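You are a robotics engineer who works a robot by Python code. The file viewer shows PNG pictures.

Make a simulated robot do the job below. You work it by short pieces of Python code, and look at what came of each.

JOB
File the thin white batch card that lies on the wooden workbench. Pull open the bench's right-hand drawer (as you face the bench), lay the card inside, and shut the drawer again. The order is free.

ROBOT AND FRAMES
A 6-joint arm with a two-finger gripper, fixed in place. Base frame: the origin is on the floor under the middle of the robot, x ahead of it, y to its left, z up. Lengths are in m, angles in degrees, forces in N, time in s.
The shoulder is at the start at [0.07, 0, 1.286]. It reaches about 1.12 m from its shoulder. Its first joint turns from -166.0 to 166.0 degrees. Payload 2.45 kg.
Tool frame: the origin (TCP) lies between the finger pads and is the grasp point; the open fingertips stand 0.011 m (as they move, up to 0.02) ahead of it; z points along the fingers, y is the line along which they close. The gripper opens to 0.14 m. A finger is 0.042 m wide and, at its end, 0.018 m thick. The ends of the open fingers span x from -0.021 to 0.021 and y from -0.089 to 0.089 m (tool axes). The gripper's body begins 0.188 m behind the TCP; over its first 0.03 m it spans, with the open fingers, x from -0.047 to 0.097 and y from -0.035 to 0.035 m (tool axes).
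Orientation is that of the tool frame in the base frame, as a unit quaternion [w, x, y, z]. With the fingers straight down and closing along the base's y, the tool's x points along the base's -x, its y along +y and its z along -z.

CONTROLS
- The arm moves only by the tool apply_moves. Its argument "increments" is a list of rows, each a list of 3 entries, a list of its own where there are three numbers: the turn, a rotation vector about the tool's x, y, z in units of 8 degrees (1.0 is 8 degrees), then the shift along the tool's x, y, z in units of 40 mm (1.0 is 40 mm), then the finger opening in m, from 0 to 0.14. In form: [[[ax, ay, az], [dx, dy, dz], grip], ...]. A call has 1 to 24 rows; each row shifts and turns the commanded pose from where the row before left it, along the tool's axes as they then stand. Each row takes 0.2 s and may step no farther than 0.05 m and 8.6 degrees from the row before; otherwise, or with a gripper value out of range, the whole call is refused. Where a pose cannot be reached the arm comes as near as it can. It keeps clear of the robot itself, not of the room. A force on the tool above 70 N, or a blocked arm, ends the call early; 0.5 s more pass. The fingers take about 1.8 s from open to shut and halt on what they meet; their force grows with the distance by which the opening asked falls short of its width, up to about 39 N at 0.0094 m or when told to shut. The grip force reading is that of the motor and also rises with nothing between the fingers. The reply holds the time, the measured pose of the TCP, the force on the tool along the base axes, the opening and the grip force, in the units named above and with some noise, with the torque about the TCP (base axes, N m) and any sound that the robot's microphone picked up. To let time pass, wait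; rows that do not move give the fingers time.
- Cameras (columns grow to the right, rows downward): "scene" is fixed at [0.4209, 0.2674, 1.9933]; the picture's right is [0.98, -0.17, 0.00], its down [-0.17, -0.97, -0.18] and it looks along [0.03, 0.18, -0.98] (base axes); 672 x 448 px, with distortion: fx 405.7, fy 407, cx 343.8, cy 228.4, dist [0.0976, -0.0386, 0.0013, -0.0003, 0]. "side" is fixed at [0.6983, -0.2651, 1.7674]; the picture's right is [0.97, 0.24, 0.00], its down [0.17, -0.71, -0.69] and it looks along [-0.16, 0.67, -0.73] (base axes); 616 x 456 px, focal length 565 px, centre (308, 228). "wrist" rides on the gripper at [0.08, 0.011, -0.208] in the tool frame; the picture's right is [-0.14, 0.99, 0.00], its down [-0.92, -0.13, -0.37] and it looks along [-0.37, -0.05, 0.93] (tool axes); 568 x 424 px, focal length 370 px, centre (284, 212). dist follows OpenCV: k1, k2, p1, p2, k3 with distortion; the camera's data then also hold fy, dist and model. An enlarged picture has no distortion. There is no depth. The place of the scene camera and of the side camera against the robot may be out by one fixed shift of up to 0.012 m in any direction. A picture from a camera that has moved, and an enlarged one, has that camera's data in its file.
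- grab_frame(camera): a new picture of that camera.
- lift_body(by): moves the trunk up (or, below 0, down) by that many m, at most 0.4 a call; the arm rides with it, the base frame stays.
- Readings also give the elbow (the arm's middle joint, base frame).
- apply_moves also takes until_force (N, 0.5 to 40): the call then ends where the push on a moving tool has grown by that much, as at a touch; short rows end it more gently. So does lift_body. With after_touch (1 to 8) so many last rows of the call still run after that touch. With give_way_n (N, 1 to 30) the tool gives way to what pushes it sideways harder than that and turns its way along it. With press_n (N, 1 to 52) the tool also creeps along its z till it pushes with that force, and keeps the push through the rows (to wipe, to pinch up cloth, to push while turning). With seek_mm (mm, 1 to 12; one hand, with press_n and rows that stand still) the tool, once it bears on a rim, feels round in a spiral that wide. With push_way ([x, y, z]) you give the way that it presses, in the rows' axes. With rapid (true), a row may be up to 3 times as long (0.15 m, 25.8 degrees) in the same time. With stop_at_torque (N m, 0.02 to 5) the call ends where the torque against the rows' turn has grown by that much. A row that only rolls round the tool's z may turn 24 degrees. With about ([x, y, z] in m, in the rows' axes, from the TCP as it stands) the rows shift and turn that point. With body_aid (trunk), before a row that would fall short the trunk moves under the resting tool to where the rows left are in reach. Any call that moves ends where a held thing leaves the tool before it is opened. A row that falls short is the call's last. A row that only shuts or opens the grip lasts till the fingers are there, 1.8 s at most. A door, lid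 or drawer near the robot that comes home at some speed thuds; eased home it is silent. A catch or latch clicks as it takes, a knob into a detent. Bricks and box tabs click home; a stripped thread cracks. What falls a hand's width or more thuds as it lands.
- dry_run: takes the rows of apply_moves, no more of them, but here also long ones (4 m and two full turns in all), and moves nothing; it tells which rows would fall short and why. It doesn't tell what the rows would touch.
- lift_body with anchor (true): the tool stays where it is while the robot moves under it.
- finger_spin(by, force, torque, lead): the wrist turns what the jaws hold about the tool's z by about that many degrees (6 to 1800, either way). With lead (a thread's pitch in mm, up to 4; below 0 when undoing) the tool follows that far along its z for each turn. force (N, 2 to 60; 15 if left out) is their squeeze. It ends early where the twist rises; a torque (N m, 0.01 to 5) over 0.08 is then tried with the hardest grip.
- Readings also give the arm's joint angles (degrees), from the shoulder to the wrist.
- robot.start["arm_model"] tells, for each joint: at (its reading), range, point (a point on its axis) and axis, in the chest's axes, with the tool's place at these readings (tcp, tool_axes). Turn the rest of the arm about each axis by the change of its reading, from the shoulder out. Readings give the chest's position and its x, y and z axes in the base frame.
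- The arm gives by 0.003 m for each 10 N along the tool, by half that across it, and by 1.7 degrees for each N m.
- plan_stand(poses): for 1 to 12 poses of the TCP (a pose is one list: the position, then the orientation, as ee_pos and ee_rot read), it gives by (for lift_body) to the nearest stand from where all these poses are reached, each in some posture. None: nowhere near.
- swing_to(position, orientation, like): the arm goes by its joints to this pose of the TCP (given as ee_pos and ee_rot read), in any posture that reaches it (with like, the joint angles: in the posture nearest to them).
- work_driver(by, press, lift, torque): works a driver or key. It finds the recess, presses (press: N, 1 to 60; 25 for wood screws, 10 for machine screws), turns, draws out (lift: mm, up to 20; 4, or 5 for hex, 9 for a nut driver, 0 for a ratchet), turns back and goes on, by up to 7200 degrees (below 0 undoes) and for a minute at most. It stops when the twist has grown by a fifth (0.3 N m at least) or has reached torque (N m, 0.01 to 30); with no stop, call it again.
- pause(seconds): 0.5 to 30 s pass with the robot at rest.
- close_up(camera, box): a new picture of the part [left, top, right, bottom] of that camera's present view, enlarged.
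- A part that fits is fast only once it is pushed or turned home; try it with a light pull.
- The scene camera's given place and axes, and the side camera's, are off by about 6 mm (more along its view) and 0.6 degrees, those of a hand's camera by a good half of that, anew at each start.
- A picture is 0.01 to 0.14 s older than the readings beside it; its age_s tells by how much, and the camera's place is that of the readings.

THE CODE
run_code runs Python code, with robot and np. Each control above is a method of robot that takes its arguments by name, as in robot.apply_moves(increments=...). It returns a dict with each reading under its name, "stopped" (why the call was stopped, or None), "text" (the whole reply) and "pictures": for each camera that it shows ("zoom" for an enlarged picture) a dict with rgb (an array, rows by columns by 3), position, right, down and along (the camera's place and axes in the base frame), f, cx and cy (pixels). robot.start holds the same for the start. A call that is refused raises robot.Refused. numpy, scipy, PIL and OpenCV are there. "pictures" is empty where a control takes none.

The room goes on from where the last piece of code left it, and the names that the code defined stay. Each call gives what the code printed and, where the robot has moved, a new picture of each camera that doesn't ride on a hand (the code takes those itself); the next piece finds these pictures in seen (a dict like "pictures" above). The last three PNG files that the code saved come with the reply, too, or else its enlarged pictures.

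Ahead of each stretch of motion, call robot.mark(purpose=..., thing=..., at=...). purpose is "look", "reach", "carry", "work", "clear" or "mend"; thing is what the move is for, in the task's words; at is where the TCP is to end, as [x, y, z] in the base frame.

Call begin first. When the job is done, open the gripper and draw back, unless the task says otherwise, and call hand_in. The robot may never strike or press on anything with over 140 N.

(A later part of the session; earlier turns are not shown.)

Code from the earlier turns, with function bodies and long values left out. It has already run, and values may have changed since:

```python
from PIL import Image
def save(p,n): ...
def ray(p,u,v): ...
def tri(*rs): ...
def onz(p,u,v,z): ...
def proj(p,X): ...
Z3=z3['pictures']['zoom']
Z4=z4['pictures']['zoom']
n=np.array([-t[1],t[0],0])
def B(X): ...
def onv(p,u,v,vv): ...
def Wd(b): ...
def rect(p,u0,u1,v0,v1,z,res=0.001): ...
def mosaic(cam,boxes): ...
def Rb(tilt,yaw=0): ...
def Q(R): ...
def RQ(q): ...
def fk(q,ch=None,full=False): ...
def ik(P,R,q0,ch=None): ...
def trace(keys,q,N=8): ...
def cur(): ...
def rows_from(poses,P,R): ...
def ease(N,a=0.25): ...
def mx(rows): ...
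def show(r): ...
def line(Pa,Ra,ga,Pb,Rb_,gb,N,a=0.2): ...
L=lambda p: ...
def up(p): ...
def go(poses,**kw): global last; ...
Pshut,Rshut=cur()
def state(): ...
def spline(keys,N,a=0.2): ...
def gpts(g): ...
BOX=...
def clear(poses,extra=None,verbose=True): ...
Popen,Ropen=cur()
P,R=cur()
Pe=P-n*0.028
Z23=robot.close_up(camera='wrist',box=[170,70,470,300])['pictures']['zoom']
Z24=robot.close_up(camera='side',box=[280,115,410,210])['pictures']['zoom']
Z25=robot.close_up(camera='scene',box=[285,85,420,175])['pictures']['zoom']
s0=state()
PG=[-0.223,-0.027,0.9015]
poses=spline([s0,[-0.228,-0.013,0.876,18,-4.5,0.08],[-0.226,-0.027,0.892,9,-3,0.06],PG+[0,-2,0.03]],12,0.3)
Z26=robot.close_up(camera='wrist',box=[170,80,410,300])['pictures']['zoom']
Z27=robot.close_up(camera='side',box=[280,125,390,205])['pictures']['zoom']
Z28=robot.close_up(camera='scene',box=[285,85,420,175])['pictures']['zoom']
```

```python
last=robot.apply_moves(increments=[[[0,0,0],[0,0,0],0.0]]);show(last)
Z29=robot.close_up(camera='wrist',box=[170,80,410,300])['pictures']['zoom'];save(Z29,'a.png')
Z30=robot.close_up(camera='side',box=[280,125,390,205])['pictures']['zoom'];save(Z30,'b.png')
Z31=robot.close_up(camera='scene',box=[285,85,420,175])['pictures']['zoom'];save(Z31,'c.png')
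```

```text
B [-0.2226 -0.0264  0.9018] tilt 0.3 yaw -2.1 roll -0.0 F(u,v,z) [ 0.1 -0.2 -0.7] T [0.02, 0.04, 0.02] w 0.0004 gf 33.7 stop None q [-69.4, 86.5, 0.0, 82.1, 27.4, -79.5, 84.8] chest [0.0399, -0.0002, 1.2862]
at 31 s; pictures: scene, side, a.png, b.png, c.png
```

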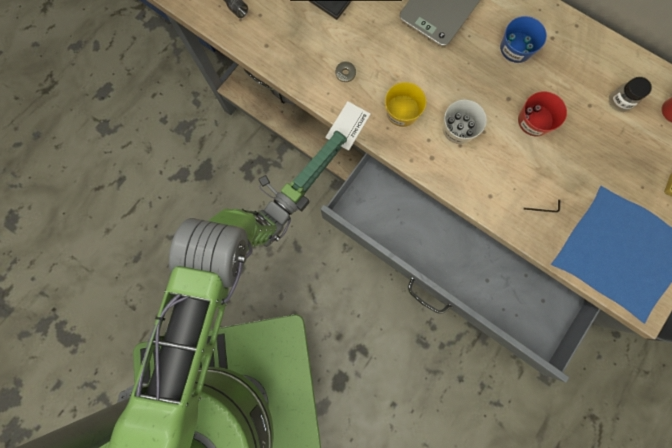

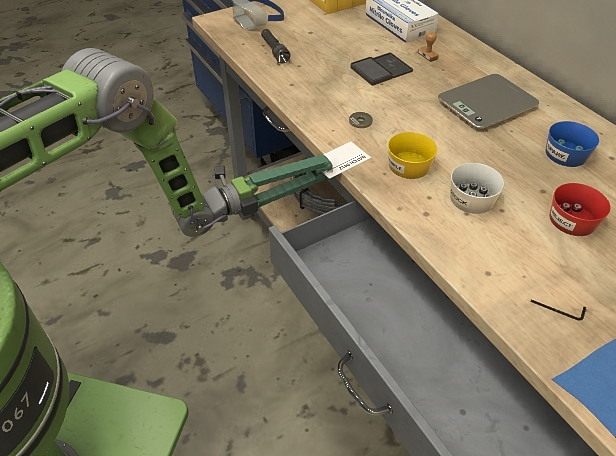

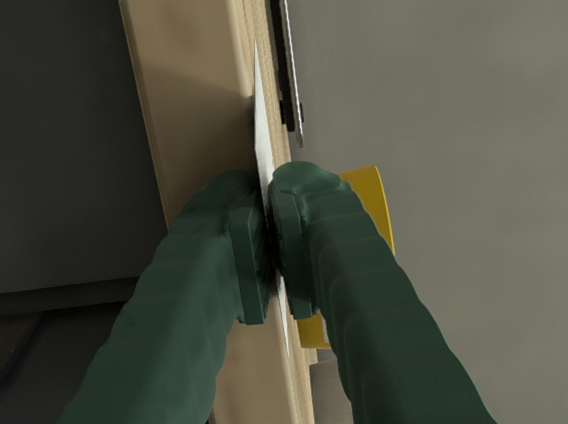

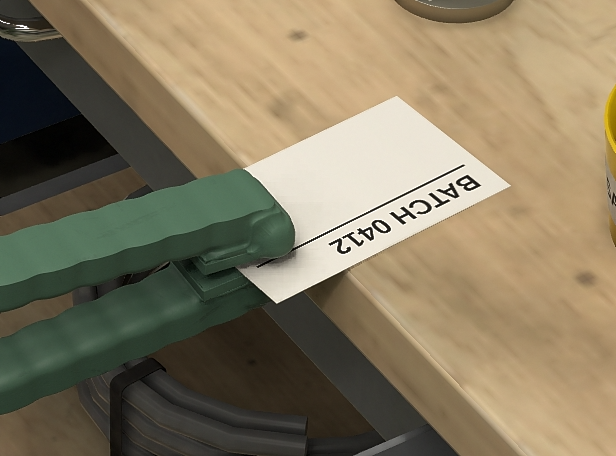

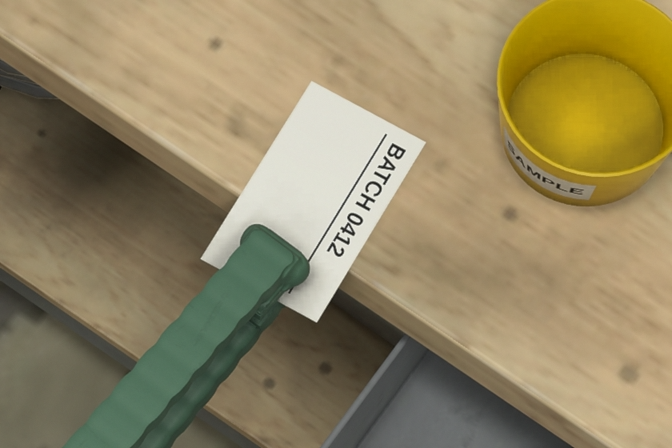

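```python
P,R=cur()
CC=R.inv().apply(np.array([Wd([*c,0.9015]) for c in [(-0.258,-0.040),(-0.271,0.087),(-0.195,0.094),(-0.183,-0.032)]])-P);CC[:,1]=0;print(CC)
CP=np.vstack([CC[i]+(CC[(i+1)%4]-CC[i])*s for i in range(4) for s in np.linspace(0,1,10)])
BOX['cup']=([-0.19,0.1,0.9],[0.08,0.26,0.97]);BOX['floor']=([-0.15,-0.2,0.74],[0.62,0.2,0.748]);BOX['front']=([-0.162,-0.212,0.742],[0.635,-0.192,0.855])
s0=state();s0[5]=0
keysA=[s0,[-0.22,-0.045,0.925,2,-3,0],[-0.12,-0.115,0.95,12,-12,0],[0.02,-0.145,0.935,28,-23,0],[0.08,-0.122,0.885,34,-29,0],[0.13,-0.04,0.82,34,-30,0]]
poses=spline(keysA,22,0.25)
clear(poses,CP)
print([B(x) for x in poses[-1][0]+poses[-1][1].apply(CC)])
rows=rows_from(poses,*cur());print(mx(rows));print(robot.dry_run(increments=rows)['text'])
```

```text
[[ 0.0349  0.     -0.0149]
 [ 0.0524  0.      0.1116]
 [-0.0233  0.      0.1213]
 [-0.0398  0.     -0.0042]]
[-0.2226 -0.0282  0.9044] 0.0 [('top', 0.004), ('cup', 0.009)] [-69.  86.  83.  27. -80.  85.]
[-0.2221 -0.0336  0.9122] 0.0 [('top', 0.011), ('cup', 0.014)] [-70.  84.  85.  28. -80.  85.]
[-0.2206 -0.0424  0.923 ] 0.0 [('top', 0.02), ('cup', 0.023)] [-70.  82.  89.  29. -80.  85.]
[-0.2158 -0.0543  0.9302] 0.0 [('top', 0.025), ('cup', 0.035)] [-71.  80.  92.  30. -80.  86.]
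[-0.2013 -0.0701  0.9376] 0.0 [('top', 0.028), ('cup', 0.052)] [-71.  77.  97.  32. -80.  87.]
[-0.175  -0.0888  0.9445] 0.0 [('top', 0.03), ('cup', 0.072)] [-70.  74. 103.  34. -80.  88.]
[-0.1449 -0.1048  0.9487] 0.0 [('top', 0.029), ('front', 0.08)] [-69.  71. 108.  35. -79.  89.]
[-0.1171 -0.116   0.95  ] 0.0 [('top', 0.026), ('lside', 0.081)] [-67.  68. 111.  35. -77.  90.]
[-0.09   -0.1247  0.9492] 0.0 [('top', 0.022), ('lside', 0.078)] [-66.  66. 114.  35. -75.  90.]
[-0.0613 -0.1327  0.9472] 0.0 [('top', 0.021), ('front', 0.08)] [-63.  64. 116.  35. -71.  90.]
[-0.0323 -0.1392  0.944 ] 0.0 [('top', 0.025), ('front', 0.077)] [-60.  62. 118.  35. -68.  90.]
[-0.0044 -0.1435  0.9398] 0.0 [('top', 0.031), ('front', 0.074)] [-58.  60. 119.  34. -64.  89.]
[ 0.0212 -0.145   0.9347] 0.0 [('top', 0.034), ('front', 0.07)] [-55.  59. 119.  34. -60.  88.]
[ 0.0452 -0.1404  0.9208] 0.0 [('top', 0.031), ('front', 0.059)] [-53.  59. 116.  35. -55.  87.]
[ 0.0672 -0.1302  0.899 ] 0.0 [('top', 0.033), ('front', 0.043)] [-50.  61. 112.  37. -51.  85.]
[ 0.0854 -0.1178  0.8792] 0.0 [('front', 0.033), ('top', 0.043)] [-49.  64. 108.  36. -50.  85.]
[ 0.1015 -0.1001  0.861 ] 0.0 [('front', 0.03), ('floor', 0.045)] [-47.  67. 104.  36. -48.  83.]
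[ 0.1133 -0.0812  0.8462] 0.0 [('front', 0.027), ('floor', 0.03)] [-45.  70.  99.  36. -46.  82.]
[ 0.1213 -0.0642  0.8347] 0.0 [('floor', 0.019), ('front', 0.028)] [-45.  72.  95.  36. -45.  80.]
[ 0.1264 -0.0511  0.8265] 0.0 [('floor', 0.011), ('front', 0.029)] [-44.  74.  91.  37. -43.  79.]
[ 0.1291 -0.0428  0.8216] 0.0 [('floor', 0.006), ('front', 0.03)] [-44.  75.  89.  37. -42.  78.]
[ 0.13 -0.04  0.82] 0.0 [('floor', 0.004), ('front', 0.03)] [-44.  75.  88.  37. -42.  78.]
[array([ 0.0936, -0.0333,  0.8283]), array([0.1308, 0.0663, 0.7576]), array([0.2004, 0.0355, 0.7522]), array([ 0.1627, -0.0629,  0.8223])]
(np.float64(4.0461166757047495), np.float64(0.03433455824148734))
every row is in reach
at 31 s; pictures: scene, side
```

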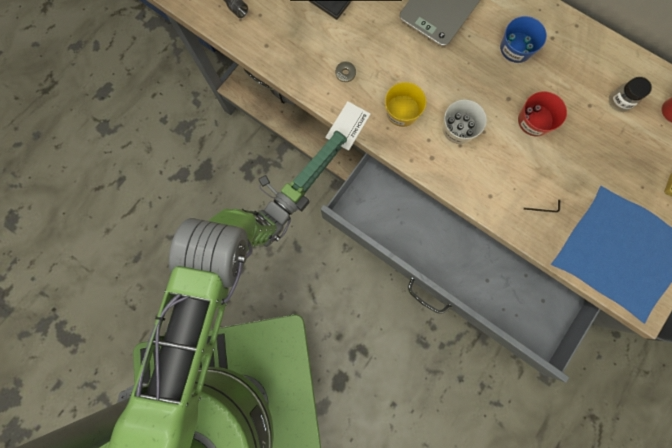

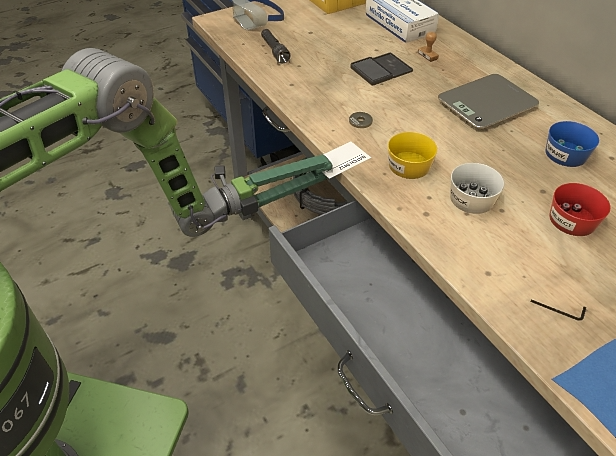

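```python
keysA[-1]=[0.13,-0.046,0.818,32,-30,0];keysA[-2]=[0.08,-0.122,0.885,32,-29,0]
poses=spline(keysA,22,0.25)
robot.mark(purpose='carry',thing='batch card',at=L(poses[-1][0]))
go(poses)
Z32=robot.close_up(camera='wrist',box=[130,30,450,290])['pictures']['zoom'];save(Z32,'a.png')
Z33=robot.close_up(camera='side',box=[280,220,480,370])['pictures']['zoom'];save(Z33,'b.png')
Z34=robot.close_up(camera='scene',box=[340,150,520,270])['pictures']['zoom'];save(Z34,'c.png')
```

```text
B [ 0.13   -0.0455  0.8154] tilt 32.2 yaw -29.8 roll 0.1 F(u,v,z) [-0.1 -0.7  0.2] T [-0.04, -0.01, -0.01] w 0.0004 gf 34.1 stop None q [-44.0, 76.1, 0.0, 89.1, 35.8, -45.1, 79.9] chest [0.0399, -0.0002, 1.2862]
at 36 s; pictures: scene, side, a.png, b.png, c.png
```

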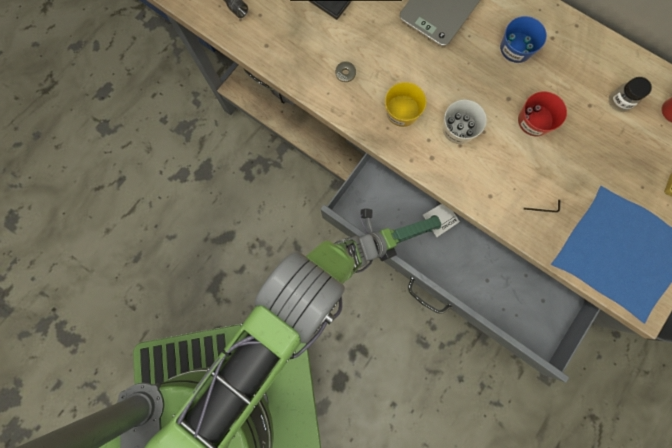

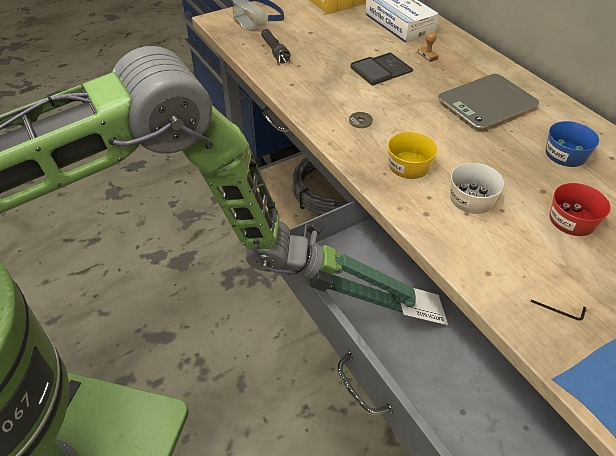

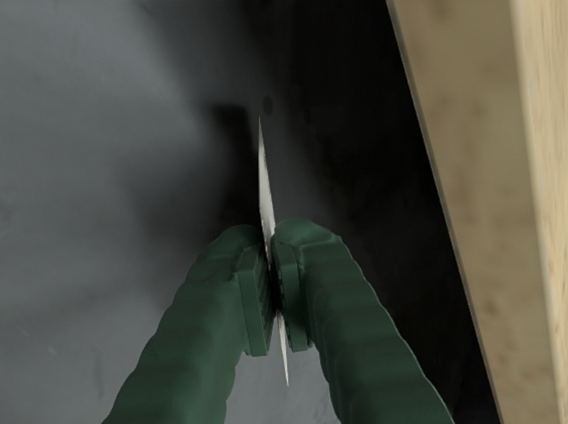

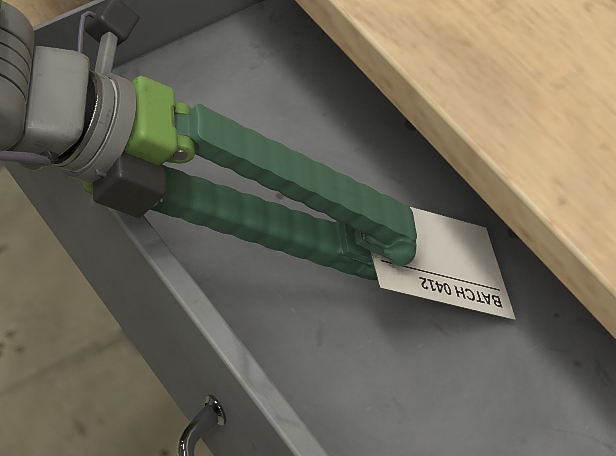

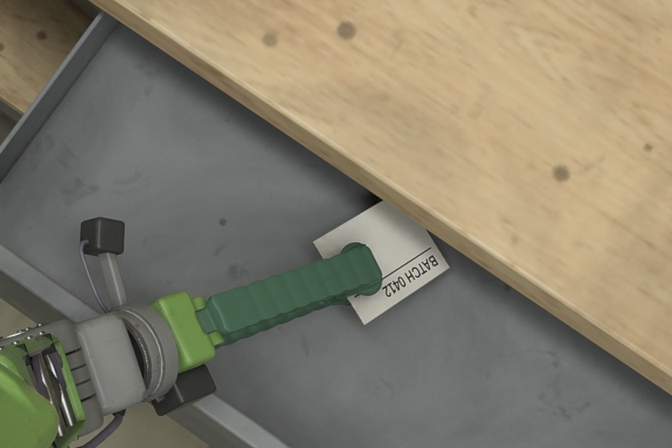

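```python
s0=state();s0[5]=0.028
def kk(d,z,tl,g=0.028): return [s0[0]-0.5*d,s0[1]-0.866*d,z,tl,-30,g]
poses=spline([s0,kk(0.012,0.800,46),kk(0.045,0.799,56),kk(0.06,0.83,54)],14,0.25)
clear(poses)
rows=rows_from(poses,*cur());print(mx(rows));print(robot.dry_run(increments=rows)['text'])
```

```text
[ 0.13   -0.0455  0.8146] 0.028 [('front', 0.016), ('top', 0.027)] [-44.  76.  89.  36. -44.  80.]
[ 0.1299 -0.0457  0.8124] 0.028 [('front', 0.018), ('floor', 0.026)] [-44.  76.  89.  36. -42.  79.]
[ 0.1293 -0.0468  0.8088] 0.028 [('front', 0.021), ('floor', 0.023)] [-43.  75.  88.  38. -39.  77.]
[ 0.1279 -0.0492  0.8044] 0.028 [('floor', 0.019), ('front', 0.025)] [-43.  74.  88.  40. -35.  75.]
[ 0.126  -0.0524  0.8014] 0.028 [('floor', 0.016), ('front', 0.027)] [-43.  73.  87.  42. -31.  72.]
[ 0.1239 -0.0561  0.8   ] 0.028 [('floor', 0.015), ('front', 0.029)] [-42.  72.  87.  46. -27.  68.]
[ 0.1204 -0.0621  0.7995] 0.028 [('floor', 0.016), ('front', 0.032)] [-42.  71.  87.  50. -23.  63.]
[ 0.1155 -0.0706  0.7992] 0.028 [('floor', 0.016), ('front', 0.031)] [-42.  70.  87.  57. -19.  56.]
[ 0.1105 -0.0793  0.799 ] 0.028 [('floor', 0.017), ('front', 0.028)] [-42.  69.  87.  63. -17.  51.]
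[ 0.1066 -0.0861  0.7996] 0.028 [('floor', 0.017), ('front', 0.023)] [-42.  68.  88.  63. -17.  51.]
[ 0.1034 -0.0916  0.809 ] 0.028 [('front', 0.023), ('floor', 0.027)] [-42.  67.  90.  61. -17.  53.]
[ 0.1014 -0.095   0.8202] 0.028 [('front', 0.024), ('floor', 0.038)] [-43.  65.  92.  59. -18.  56.]
[ 0.1004 -0.0969  0.8275] 0.028 [('front', 0.025), ('floor', 0.045)] [-43.  64.  94.  57. -19.  58.]
[ 0.1    -0.0974  0.83  ] 0.028 [('front', 0.026), ('floor', 0.047)] [-43.  64.  94.  57. -19.  58.]
(np.float64(3.415181580912349), np.float64(0.011869423126310874))
every row is in reach
at 36 s; pictures: scene, side
```

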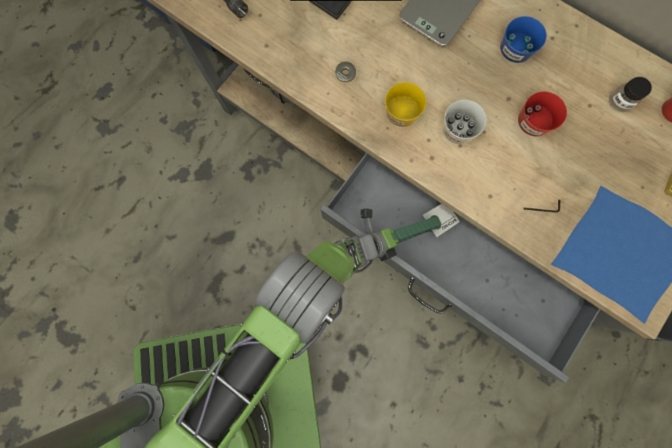

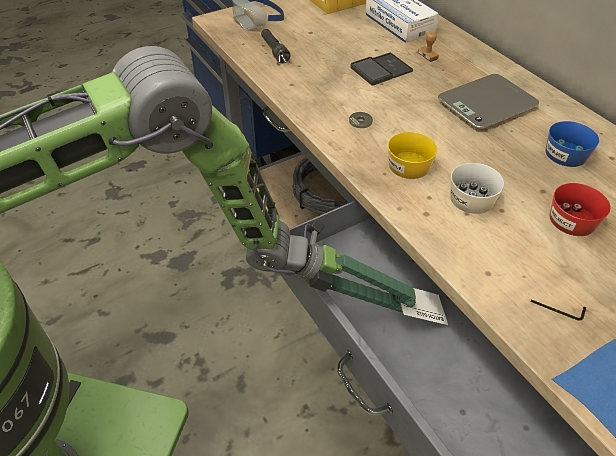

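```python
poses=spline([s0,kk(0.010,0.799,44),kk(0.04,0.797,52),kk(0.055,0.83,48)],12,0.25)
clear(poses)
robot.mark(purpose='clear',thing='batch card',at=L(poses[-1][0]))
go([(*cur(),0.028)]+poses)
Z35=robot.close_up(camera='wrist',box=[130,30,450,290])['pictures']['zoom'];save(Z35,'a.png')
Z36=robot.close_up(camera='side',box=[280,220,480,370])['pictures']['zoom'];save(Z36,'b.png')
Z37=robot.close_up(camera='scene',box=[340,150,520,270])['pictures']['zoom'];save(Z37,'c.png')
```

```text
[ 0.13   -0.0455  0.8142] 0.028 [('front', 0.016), ('top', 0.027)] [-44.  76.  89.  36. -44.  80.]
[ 0.1298 -0.0459  0.8108] 0.028 [('front', 0.018), ('floor', 0.025)] [-44.  75.  89.  37. -42.  79.]
[ 0.1288 -0.0476  0.8058] 0.028 [('floor', 0.02), ('front', 0.021)] [-43.  75.  88.  38. -38.  77.]
[ 0.127  -0.0507  0.8012] 0.028 [('floor', 0.016), ('front', 0.024)] [-43.  74.  87.  40. -33.  74.]
[ 0.1248 -0.0546  0.7989] 0.028 [('floor', 0.014), ('front', 0.026)] [-43.  73.  87.  43. -29.  71.]
[ 0.1202 -0.0624  0.7979] 0.028 [('floor', 0.014), ('front', 0.027)] [-42.  72.  87.  47. -25.  67.]
[ 0.1142 -0.0729  0.7972] 0.028 [('floor', 0.014), ('front', 0.024)] [-42.  70.  88.  51. -22.  63.]
[ 0.1095 -0.0811  0.7972] 0.028 [('floor', 0.014), ('front', 0.019)] [-42.  70.  89.  52. -21.  63.]
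[ 0.1062 -0.0868  0.805 ] 0.028 [('front', 0.018), ('floor', 0.022)] [-43.  68.  91.  50. -23.  65.]
[ 0.1039 -0.0907  0.8178] 0.028 [('front', 0.02), ('floor', 0.034)] [-43.  67.  94.  48. -25.  68.]
[ 0.1028 -0.0926  0.8269] 0.028 [('front', 0.021), ('floor', 0.043)] [-44.  66.  96.  46. -27.  70.]
[ 0.1025 -0.0931  0.83  ] 0.028 [('front', 0.021), ('floor', 0.046)] [-44.  66.  96.  45. -28.  71.]
B [ 0.1008 -0.0953  0.8313] tilt 48.1 yaw -30.0 roll 0.1 F(u,v,z) [0.5 0.6 0.8] T [0.01, -0.01, 0.0] w 0.028 gf 0.0 stop None q [-43.9, 65.5, 0.0, 96.8, 44.6, -27.6, 71.6] chest [0.0399, -0.0002, 1.2862]
at 39 s; pictures: scene, side, a.png, b.png, c.png
```

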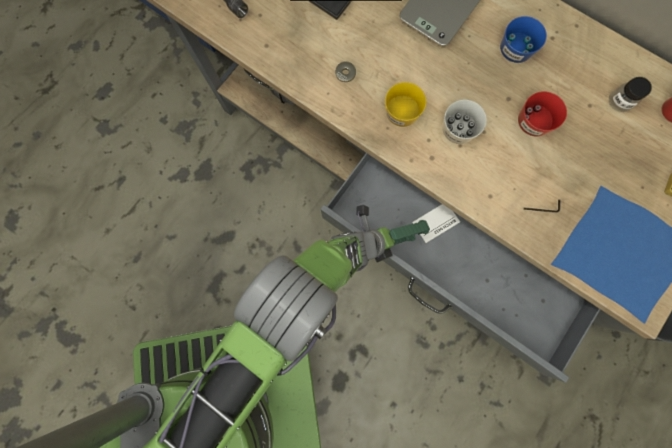

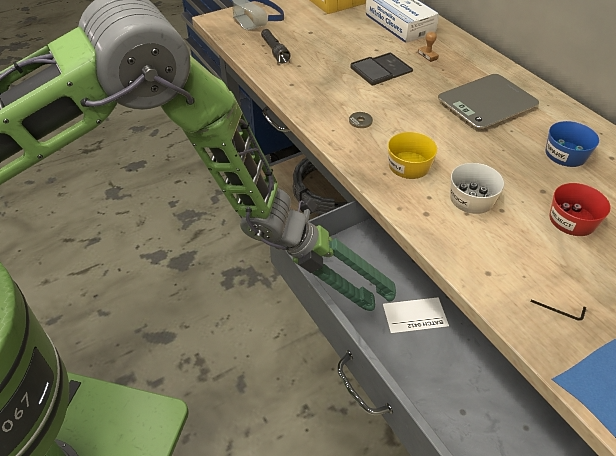

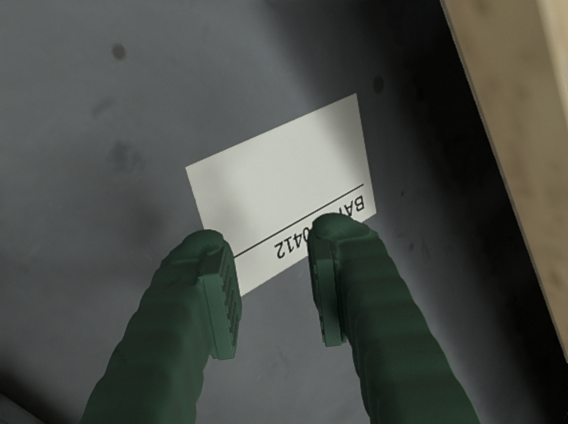

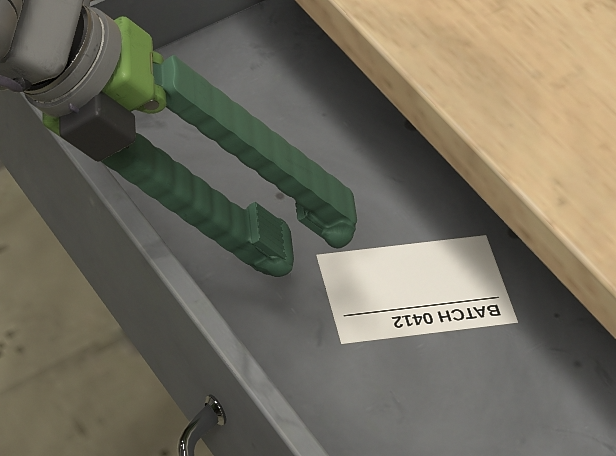

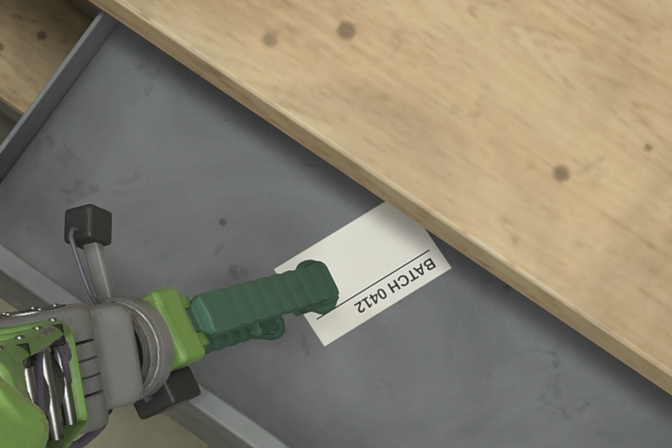

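```python
print([B(onz(Z35,u,v,0.749)) for u,v in [(185.5,167),(356.5,93),(376.5,213)]])
Z38=robot.close_up(camera='side',box=[230,190,590,456])['pictures']['zoom'];save(Z38,'a.png')
s0=state()
poses=spline([s0,[0.12,-0.135,0.905,38,-22,0.032],[0.18,-0.23,0.918,24,-9,0.038],[0.228,-0.295,0.865,15,-2,0.044],[0.237,-0.293,0.812,12,-0.3,0.044],[0.2373,-0.249,0.7992,12,-0.3,0.04]],20,0.25)
clear(poses)
rows=rows_from(poses,*cur());print(mx(rows));print(robot.dry_run(increments=rows)['text'])
```

```text
[array([ 0.0812, -0.0546,  0.749 ]), array([0.1295, 0.0611, 0.749 ]), array([0.1981, 0.0319, 0.749 ])]
[ 0.1011 -0.0961  0.8343] 0.028 [('front', 0.022), ('floor', 0.05)] [-44.  65.  97.  44. -28.  72.]
[ 0.102  -0.0987  0.8432] 0.028 [('front', 0.024), ('top', 0.057)] [-44.  64.  99.  42. -29.  74.]
[ 0.104  -0.1035  0.8577] 0.029 [('front', 0.028), ('top', 0.061)] [-44.  62. 102.  38. -31.  76.]
[ 0.1077 -0.1112  0.8764] 0.03 [('front', 0.032), ('top', 0.069)] [-43.  60. 106.  32. -34.  80.]
[ 0.1135 -0.1226  0.8952] 0.031 [('front', 0.035), ('top', 0.081)] [-42.  58. 111.  26. -39.  84.]
[ 0.121  -0.1368  0.9056] 0.032 [('front', 0.036), ('handle', 0.09)] [-40.  57. 115.  19. -45.  87.]
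[ 0.1312 -0.1547  0.9103] 0.033 [('front', 0.028), ('handle', 0.08)] [-37.  58. 120.  12. -53.  89.]
[ 0.1443 -0.1759  0.914 ] 0.035 [('front', 0.02), ('handle', 0.072)] [-33.  59. 124.   4. -61.  90.]
[ 0.1589 -0.1985  0.9165] 0.036 [('front', 0.02), ('handle', 0.069)] [-28.  61. 127.  -4. -69.  89.]
[ 0.1734 -0.2204  0.9178] 0.037 [('front', 0.021), ('handle', 0.07)] [-22.  63. 128. -11. -76.  88.]
[ 0.1873 -0.241   0.9163] 0.039 [('front', 0.03), ('handle', 0.067)] [-17.  66. 129. -19. -81.  85.]
[ 0.2026 -0.2647  0.9051] 0.041 [('front', 0.047), ('handle', 0.055)] [-10.  70. 128. -27. -86.  81.]
[ 0.217  -0.2853  0.8871] 0.043 [('handle', 0.041), ('front', 0.061)] [ -4.  75. 125. -35. -89.  78.]
[ 0.2274 -0.2949  0.8667] 0.044 [('handle', 0.031), ('front', 0.064)] [  0.  79. 121. -41. -90.  76.]
[ 0.2339 -0.2945  0.8374] 0.044 [('handle', 0.021), ('front', 0.057)] [  2.  85. 115. -45. -91.  76.]
[ 0.237  -0.2931  0.8128] 0.044 [('handle', 0.02), ('front', 0.054)] [  3.  89. 110. -46. -91.  77.]
[ 0.2372 -0.2823  0.8044] 0.043 [('handle', 0.016), ('front', 0.043)] [  2.  90. 108. -45. -90.  78.]
[ 0.2373 -0.2651  0.8004] 0.041 [('handle', 0.011), ('front', 0.026)] [ -0.  90. 106. -43. -89.  79.]
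[ 0.2373 -0.2531  0.7993] 0.04 [('handle', 0.009), ('front', 0.014)] [ -2.  90. 104. -42. -88.  81.]
[ 0.2373 -0.249   0.7992] 0.04 [('handle', 0.009), ('front', 0.01)] [ -2.  90. 104. -41. -88.  81.]
(np.float64(4.34685037875547), np.float64(0.030908441478648872))
every row is in reach
at 39 s; pictures: scene, side, a.png
```

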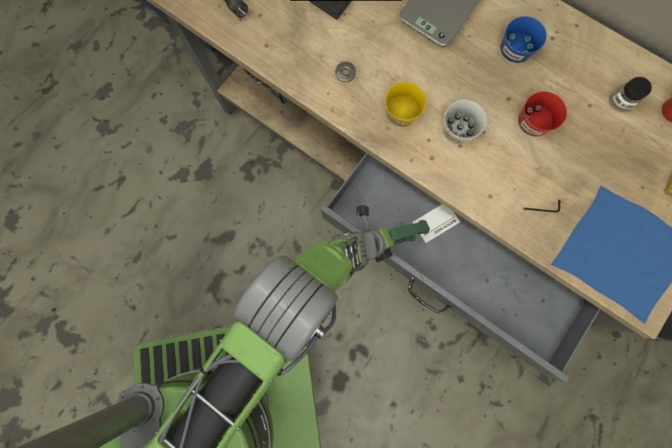

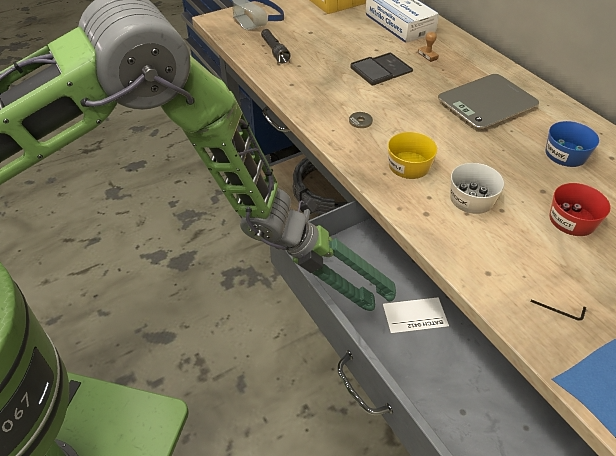

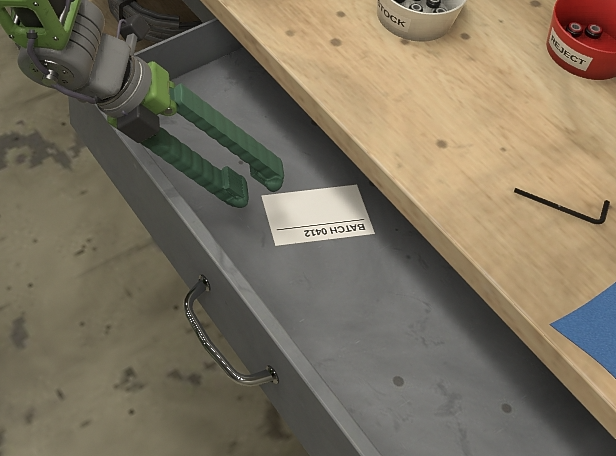

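```python
poses=spline([s0,[0.12,-0.135,0.913,38,-22,0.032],[0.18,-0.23,0.928,24,-9,0.038],[0.228,-0.298,0.868,15,-2,0.044],[0.237,-0.296,0.812,12,-0.3,0.044],[0.2373,-0.250,0.7992,12,-0.3,0.04]],21,0.27)
robot.mark(purpose='reach',thing='right-hand drawer handle',at=L(poses[-1][0]))
go(poses+[(poses[-1][0],poses[-1][1],0.0)])
save(robot.grab_frame(camera='wrist')['pictures']['wrist'],'a.png')
```

```text
B [ 0.2371 -0.2497  0.7989] tilt 12.0 yaw -0.3 roll -0.1 F(u,v,z) [-0.1 -0.3 -0.2] T [0.01, 0.03, 0.02] w 0.009 gf 36.3 stop None q [-2.0, 89.7, 0.0, 104.1, -41.2, -88.3, 80.7] chest [0.0399, -0.0002, 1.2862]
at 45 s; pictures: scene, side, a.png
```

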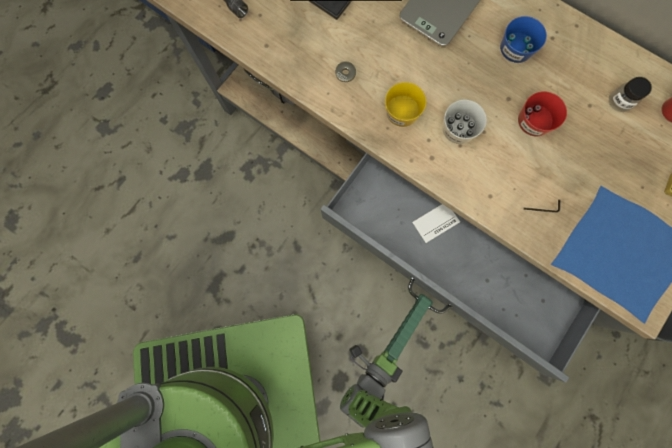

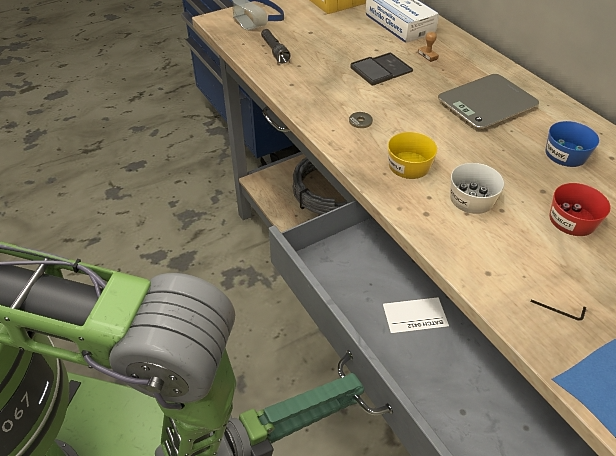

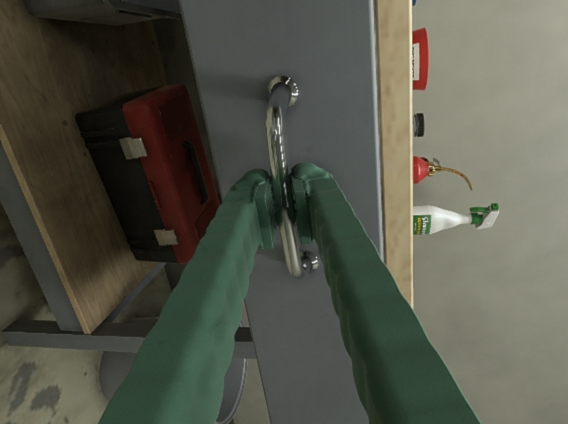

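```python
P,R=cur();D=Pshut-Popen;D[2]=0;dn=D/np.linalg.norm(D)
robot.mark(purpose='work',thing='right-hand drawer',at=L(P+D))
Pe=P+D-dn*0.012
go([(P+(Pe-P)*s,R,0.0) for s in ease(20,0.3)],give_way_n=8)
if last['stopped'] is None and np.linalg.norm(last['contact_force'])<20:
    P,R=cur()
    go([(P+dn*0.002*(k+1),R,0.0) for k in range(10)],until_force=10)
save(robot.grab_frame(camera='wrist')['pictures']['wrist'],'a.png')
save(robot.close_up(camera='side',box=[410,280,530,370])['pictures']['zoom'],'b.png')
```

```text
B [0.2357 0.0068 0.8005] tilt 12.2 yaw -0.3 roll 0.1 F(u,v,z) [ 0.2  0.8 -0.4] T [0.06, 0.08, 0.11] w 0.0087 gf 38.8 stop None q [-19.6, 94.4, 0.0, 65.8, -28.2, -60.2, 99.5] chest [0.0404, -0.0001, 1.2862]
B [0.2364 0.0188 0.7986] tilt 12.1 yaw -0.3 roll 0.0 F(u,v,z) [ 1.1 -0.8 -0.6] T [0.07, 0.04, 0.12] w 0.0087 gf 38.9 stop stopped in row 9: the force on the tool changed by as much as was asked; the commanded pose now lies on the row's line, as far along as the tool got q [-20.1, 95.3, 0.0, 63.0, -28.1, -58.5, 100.3] chest [0.0401, -0.0001, 1.2862]
>> heard: click
>> stopped in row 9: the force on the tool changed by as much as was asked; the commanded pose now lies on the row's line, as far along as the tool got
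at 52 s; pictures: scene, side, a.png, b.png
```

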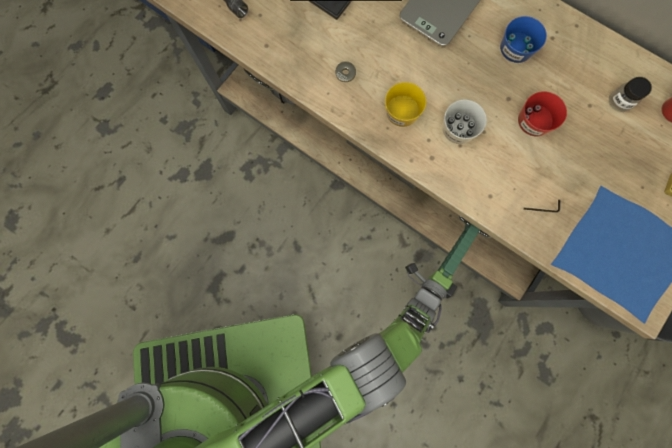

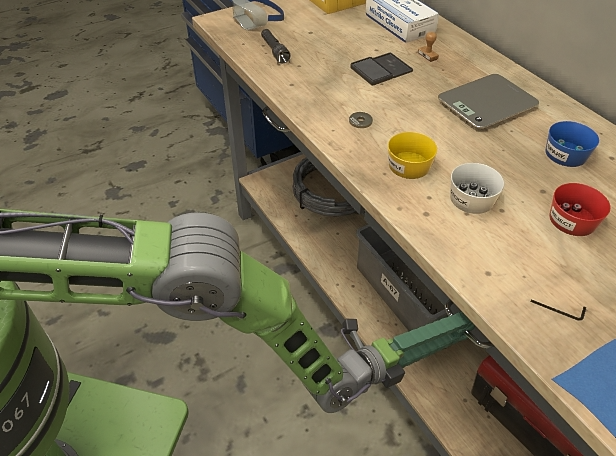

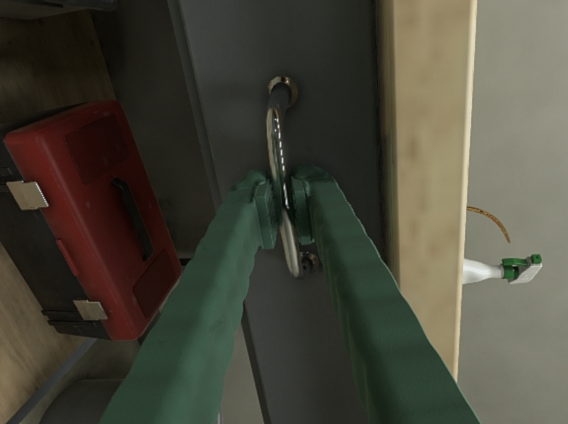

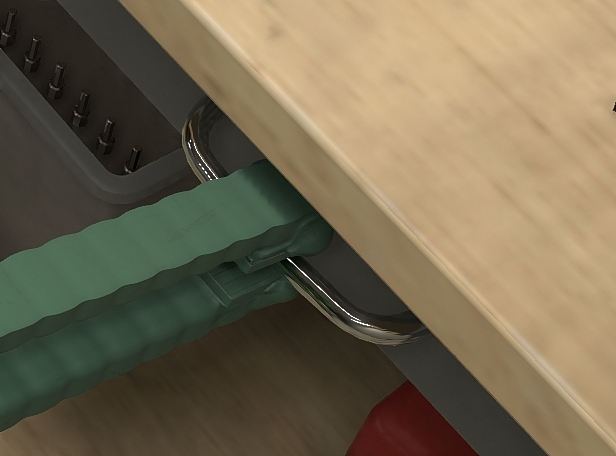

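```python
s0=state();s0[5]=0.04
poses=spline([s0,[0.236,-0.05,0.808,12,-0.3,0.045],[0.235,-0.17,0.86,15,-0.3,0.12]],12,0.3)
clear(poses)
robot.mark(purpose='clear',thing='right-hand drawer handle',at=L(poses[-1][0]))
go([(*cur(),0.04)]+poses)
Zf=robot.close_up(camera='side',box=[410,280,530,370])['pictures']['zoom']
Zg=robot.close_up(camera='scene',box=[420,190,540,270])['pictures']['zoom']
Image.fromarray(np.hstack([Z4['rgb'],Zf['rgb']]).astype(np.uint8)).save('a.png')
Image.fromarray(np.hstack([Z3['rgb'],Zg['rgb']]).astype(np.uint8)).save('b.png')
save(robot.grab_frame(camera='wrist')['pictures']['wrist'],'c.png')
```

```text
[0.2364 0.0154 0.7988] 0.04 [('front', 0.0), ('handle', 0.0)] [-20.  95.  64. -28. -59. 100.]
[0.2364 0.0054 0.7995] 0.04 [('front', 0.0), ('handle', 0.0)] [-19.  94.  66. -28. -60.  99.]
[ 0.2363 -0.0112  0.8013] 0.041 [('front', 0.0), ('handle', 0.0)] [-19.  93.  70. -28. -63.  98.]
[ 0.2361 -0.034   0.8049] 0.043 [('front', 0.0), ('handle', 0.0)] [-18.  91.  75. -29. -66.  96.]
[ 0.236  -0.0568  0.8095] 0.046 [('front', 0.0), ('handle', 0.0)] [-17.  90.  80. -29. -69.  95.]
[ 0.2358 -0.0793  0.8156] 0.053 [('front', 0.0), ('handle', 0.001)] [-15.  88.  85. -30. -72.  93.]
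[ 0.2356 -0.1014  0.8236] 0.063 [('front', 0.0), ('handle', 0.002)] [-14.  86.  90. -31. -74.  92.]
[ 0.2354 -0.1232  0.8333] 0.078 [('front', 0.0), ('handle', 0.0)] [-13.  84.  95. -32. -76.  91.]
[ 0.2352 -0.144   0.8441] 0.095 [('front', 0.0), ('handle', 0.0)] [-12.  82. 100. -33. -77.  89.]
[ 0.2351 -0.1585  0.8527] 0.108 [('front', 0.0), ('handle', 0.0)] [-11.  80. 103. -33. -78.  88.]
[ 0.235  -0.1671  0.8581] 0.117 [('front', 0.0), ('handle', 0.0)] [-10.  79. 105. -34. -78.  88.]
[ 0.235 -0.17   0.86 ] 0.12 [('front', 0.0), ('handle', 0.0)] [-10.  79. 105. -34. -78.  88.]
B [ 0.2342 -0.1711  0.8607] tilt 14.9 yaw -0.6 roll -0.0 F(u,v,z) [-0.2 -0.8 -0.5] T [0.0, -0.03, 0.03] w 0.12 gf 0.1 stop None q [-10.0, 78.7, 0.0, 105.8, -33.4, -78.9, 87.3] chest [0.04, -0.0004, 1.2862]
at 56 s; pictures: scene, side, a.png, b.png, c.png
```

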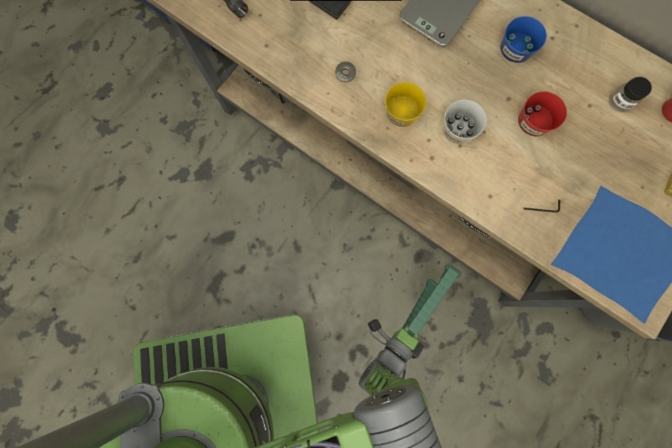

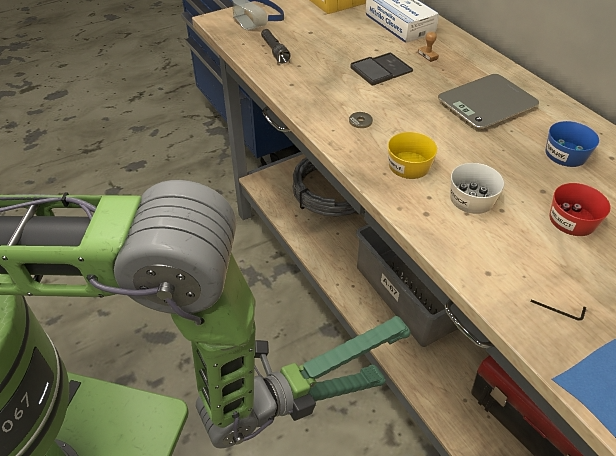

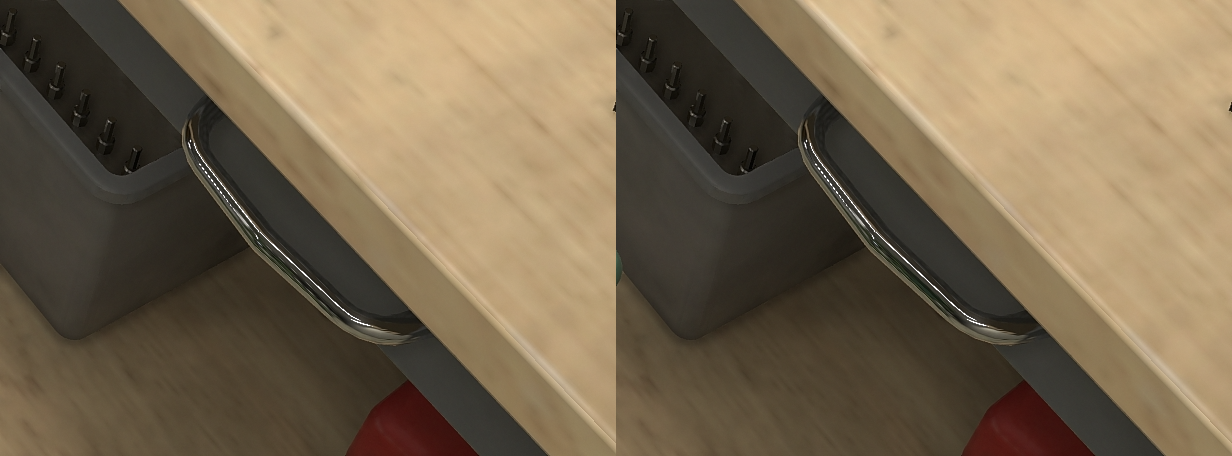

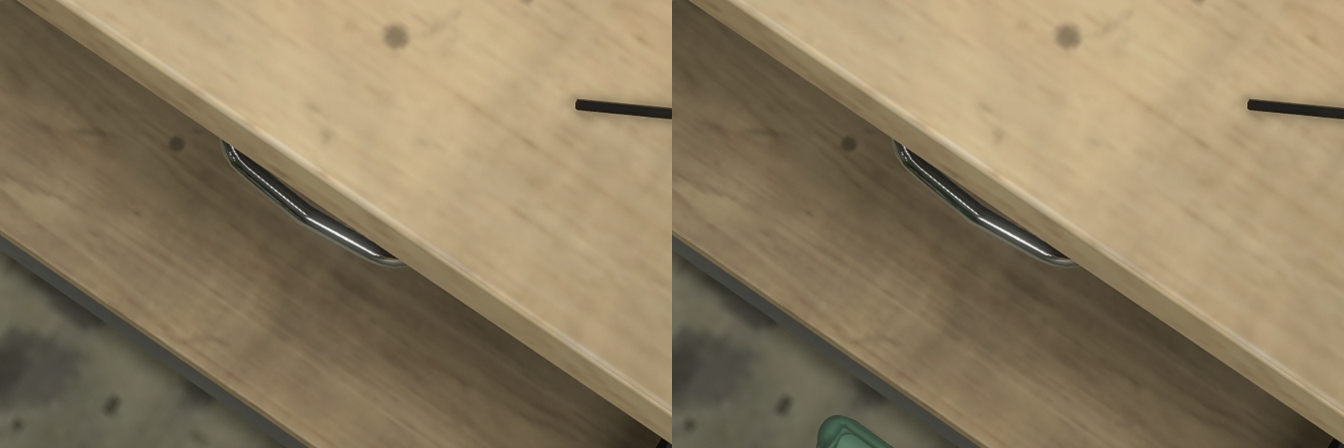

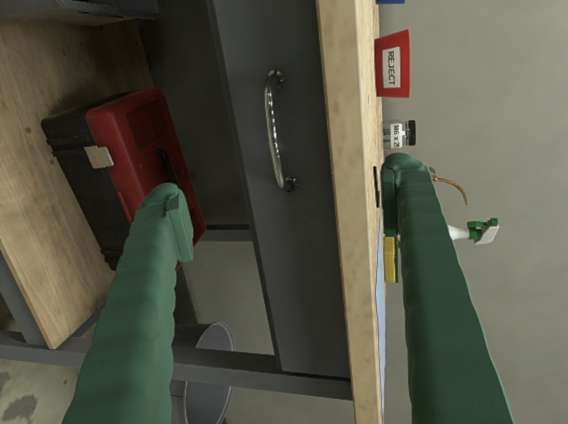

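Request:
hand_in()

```text
Handed in.
```

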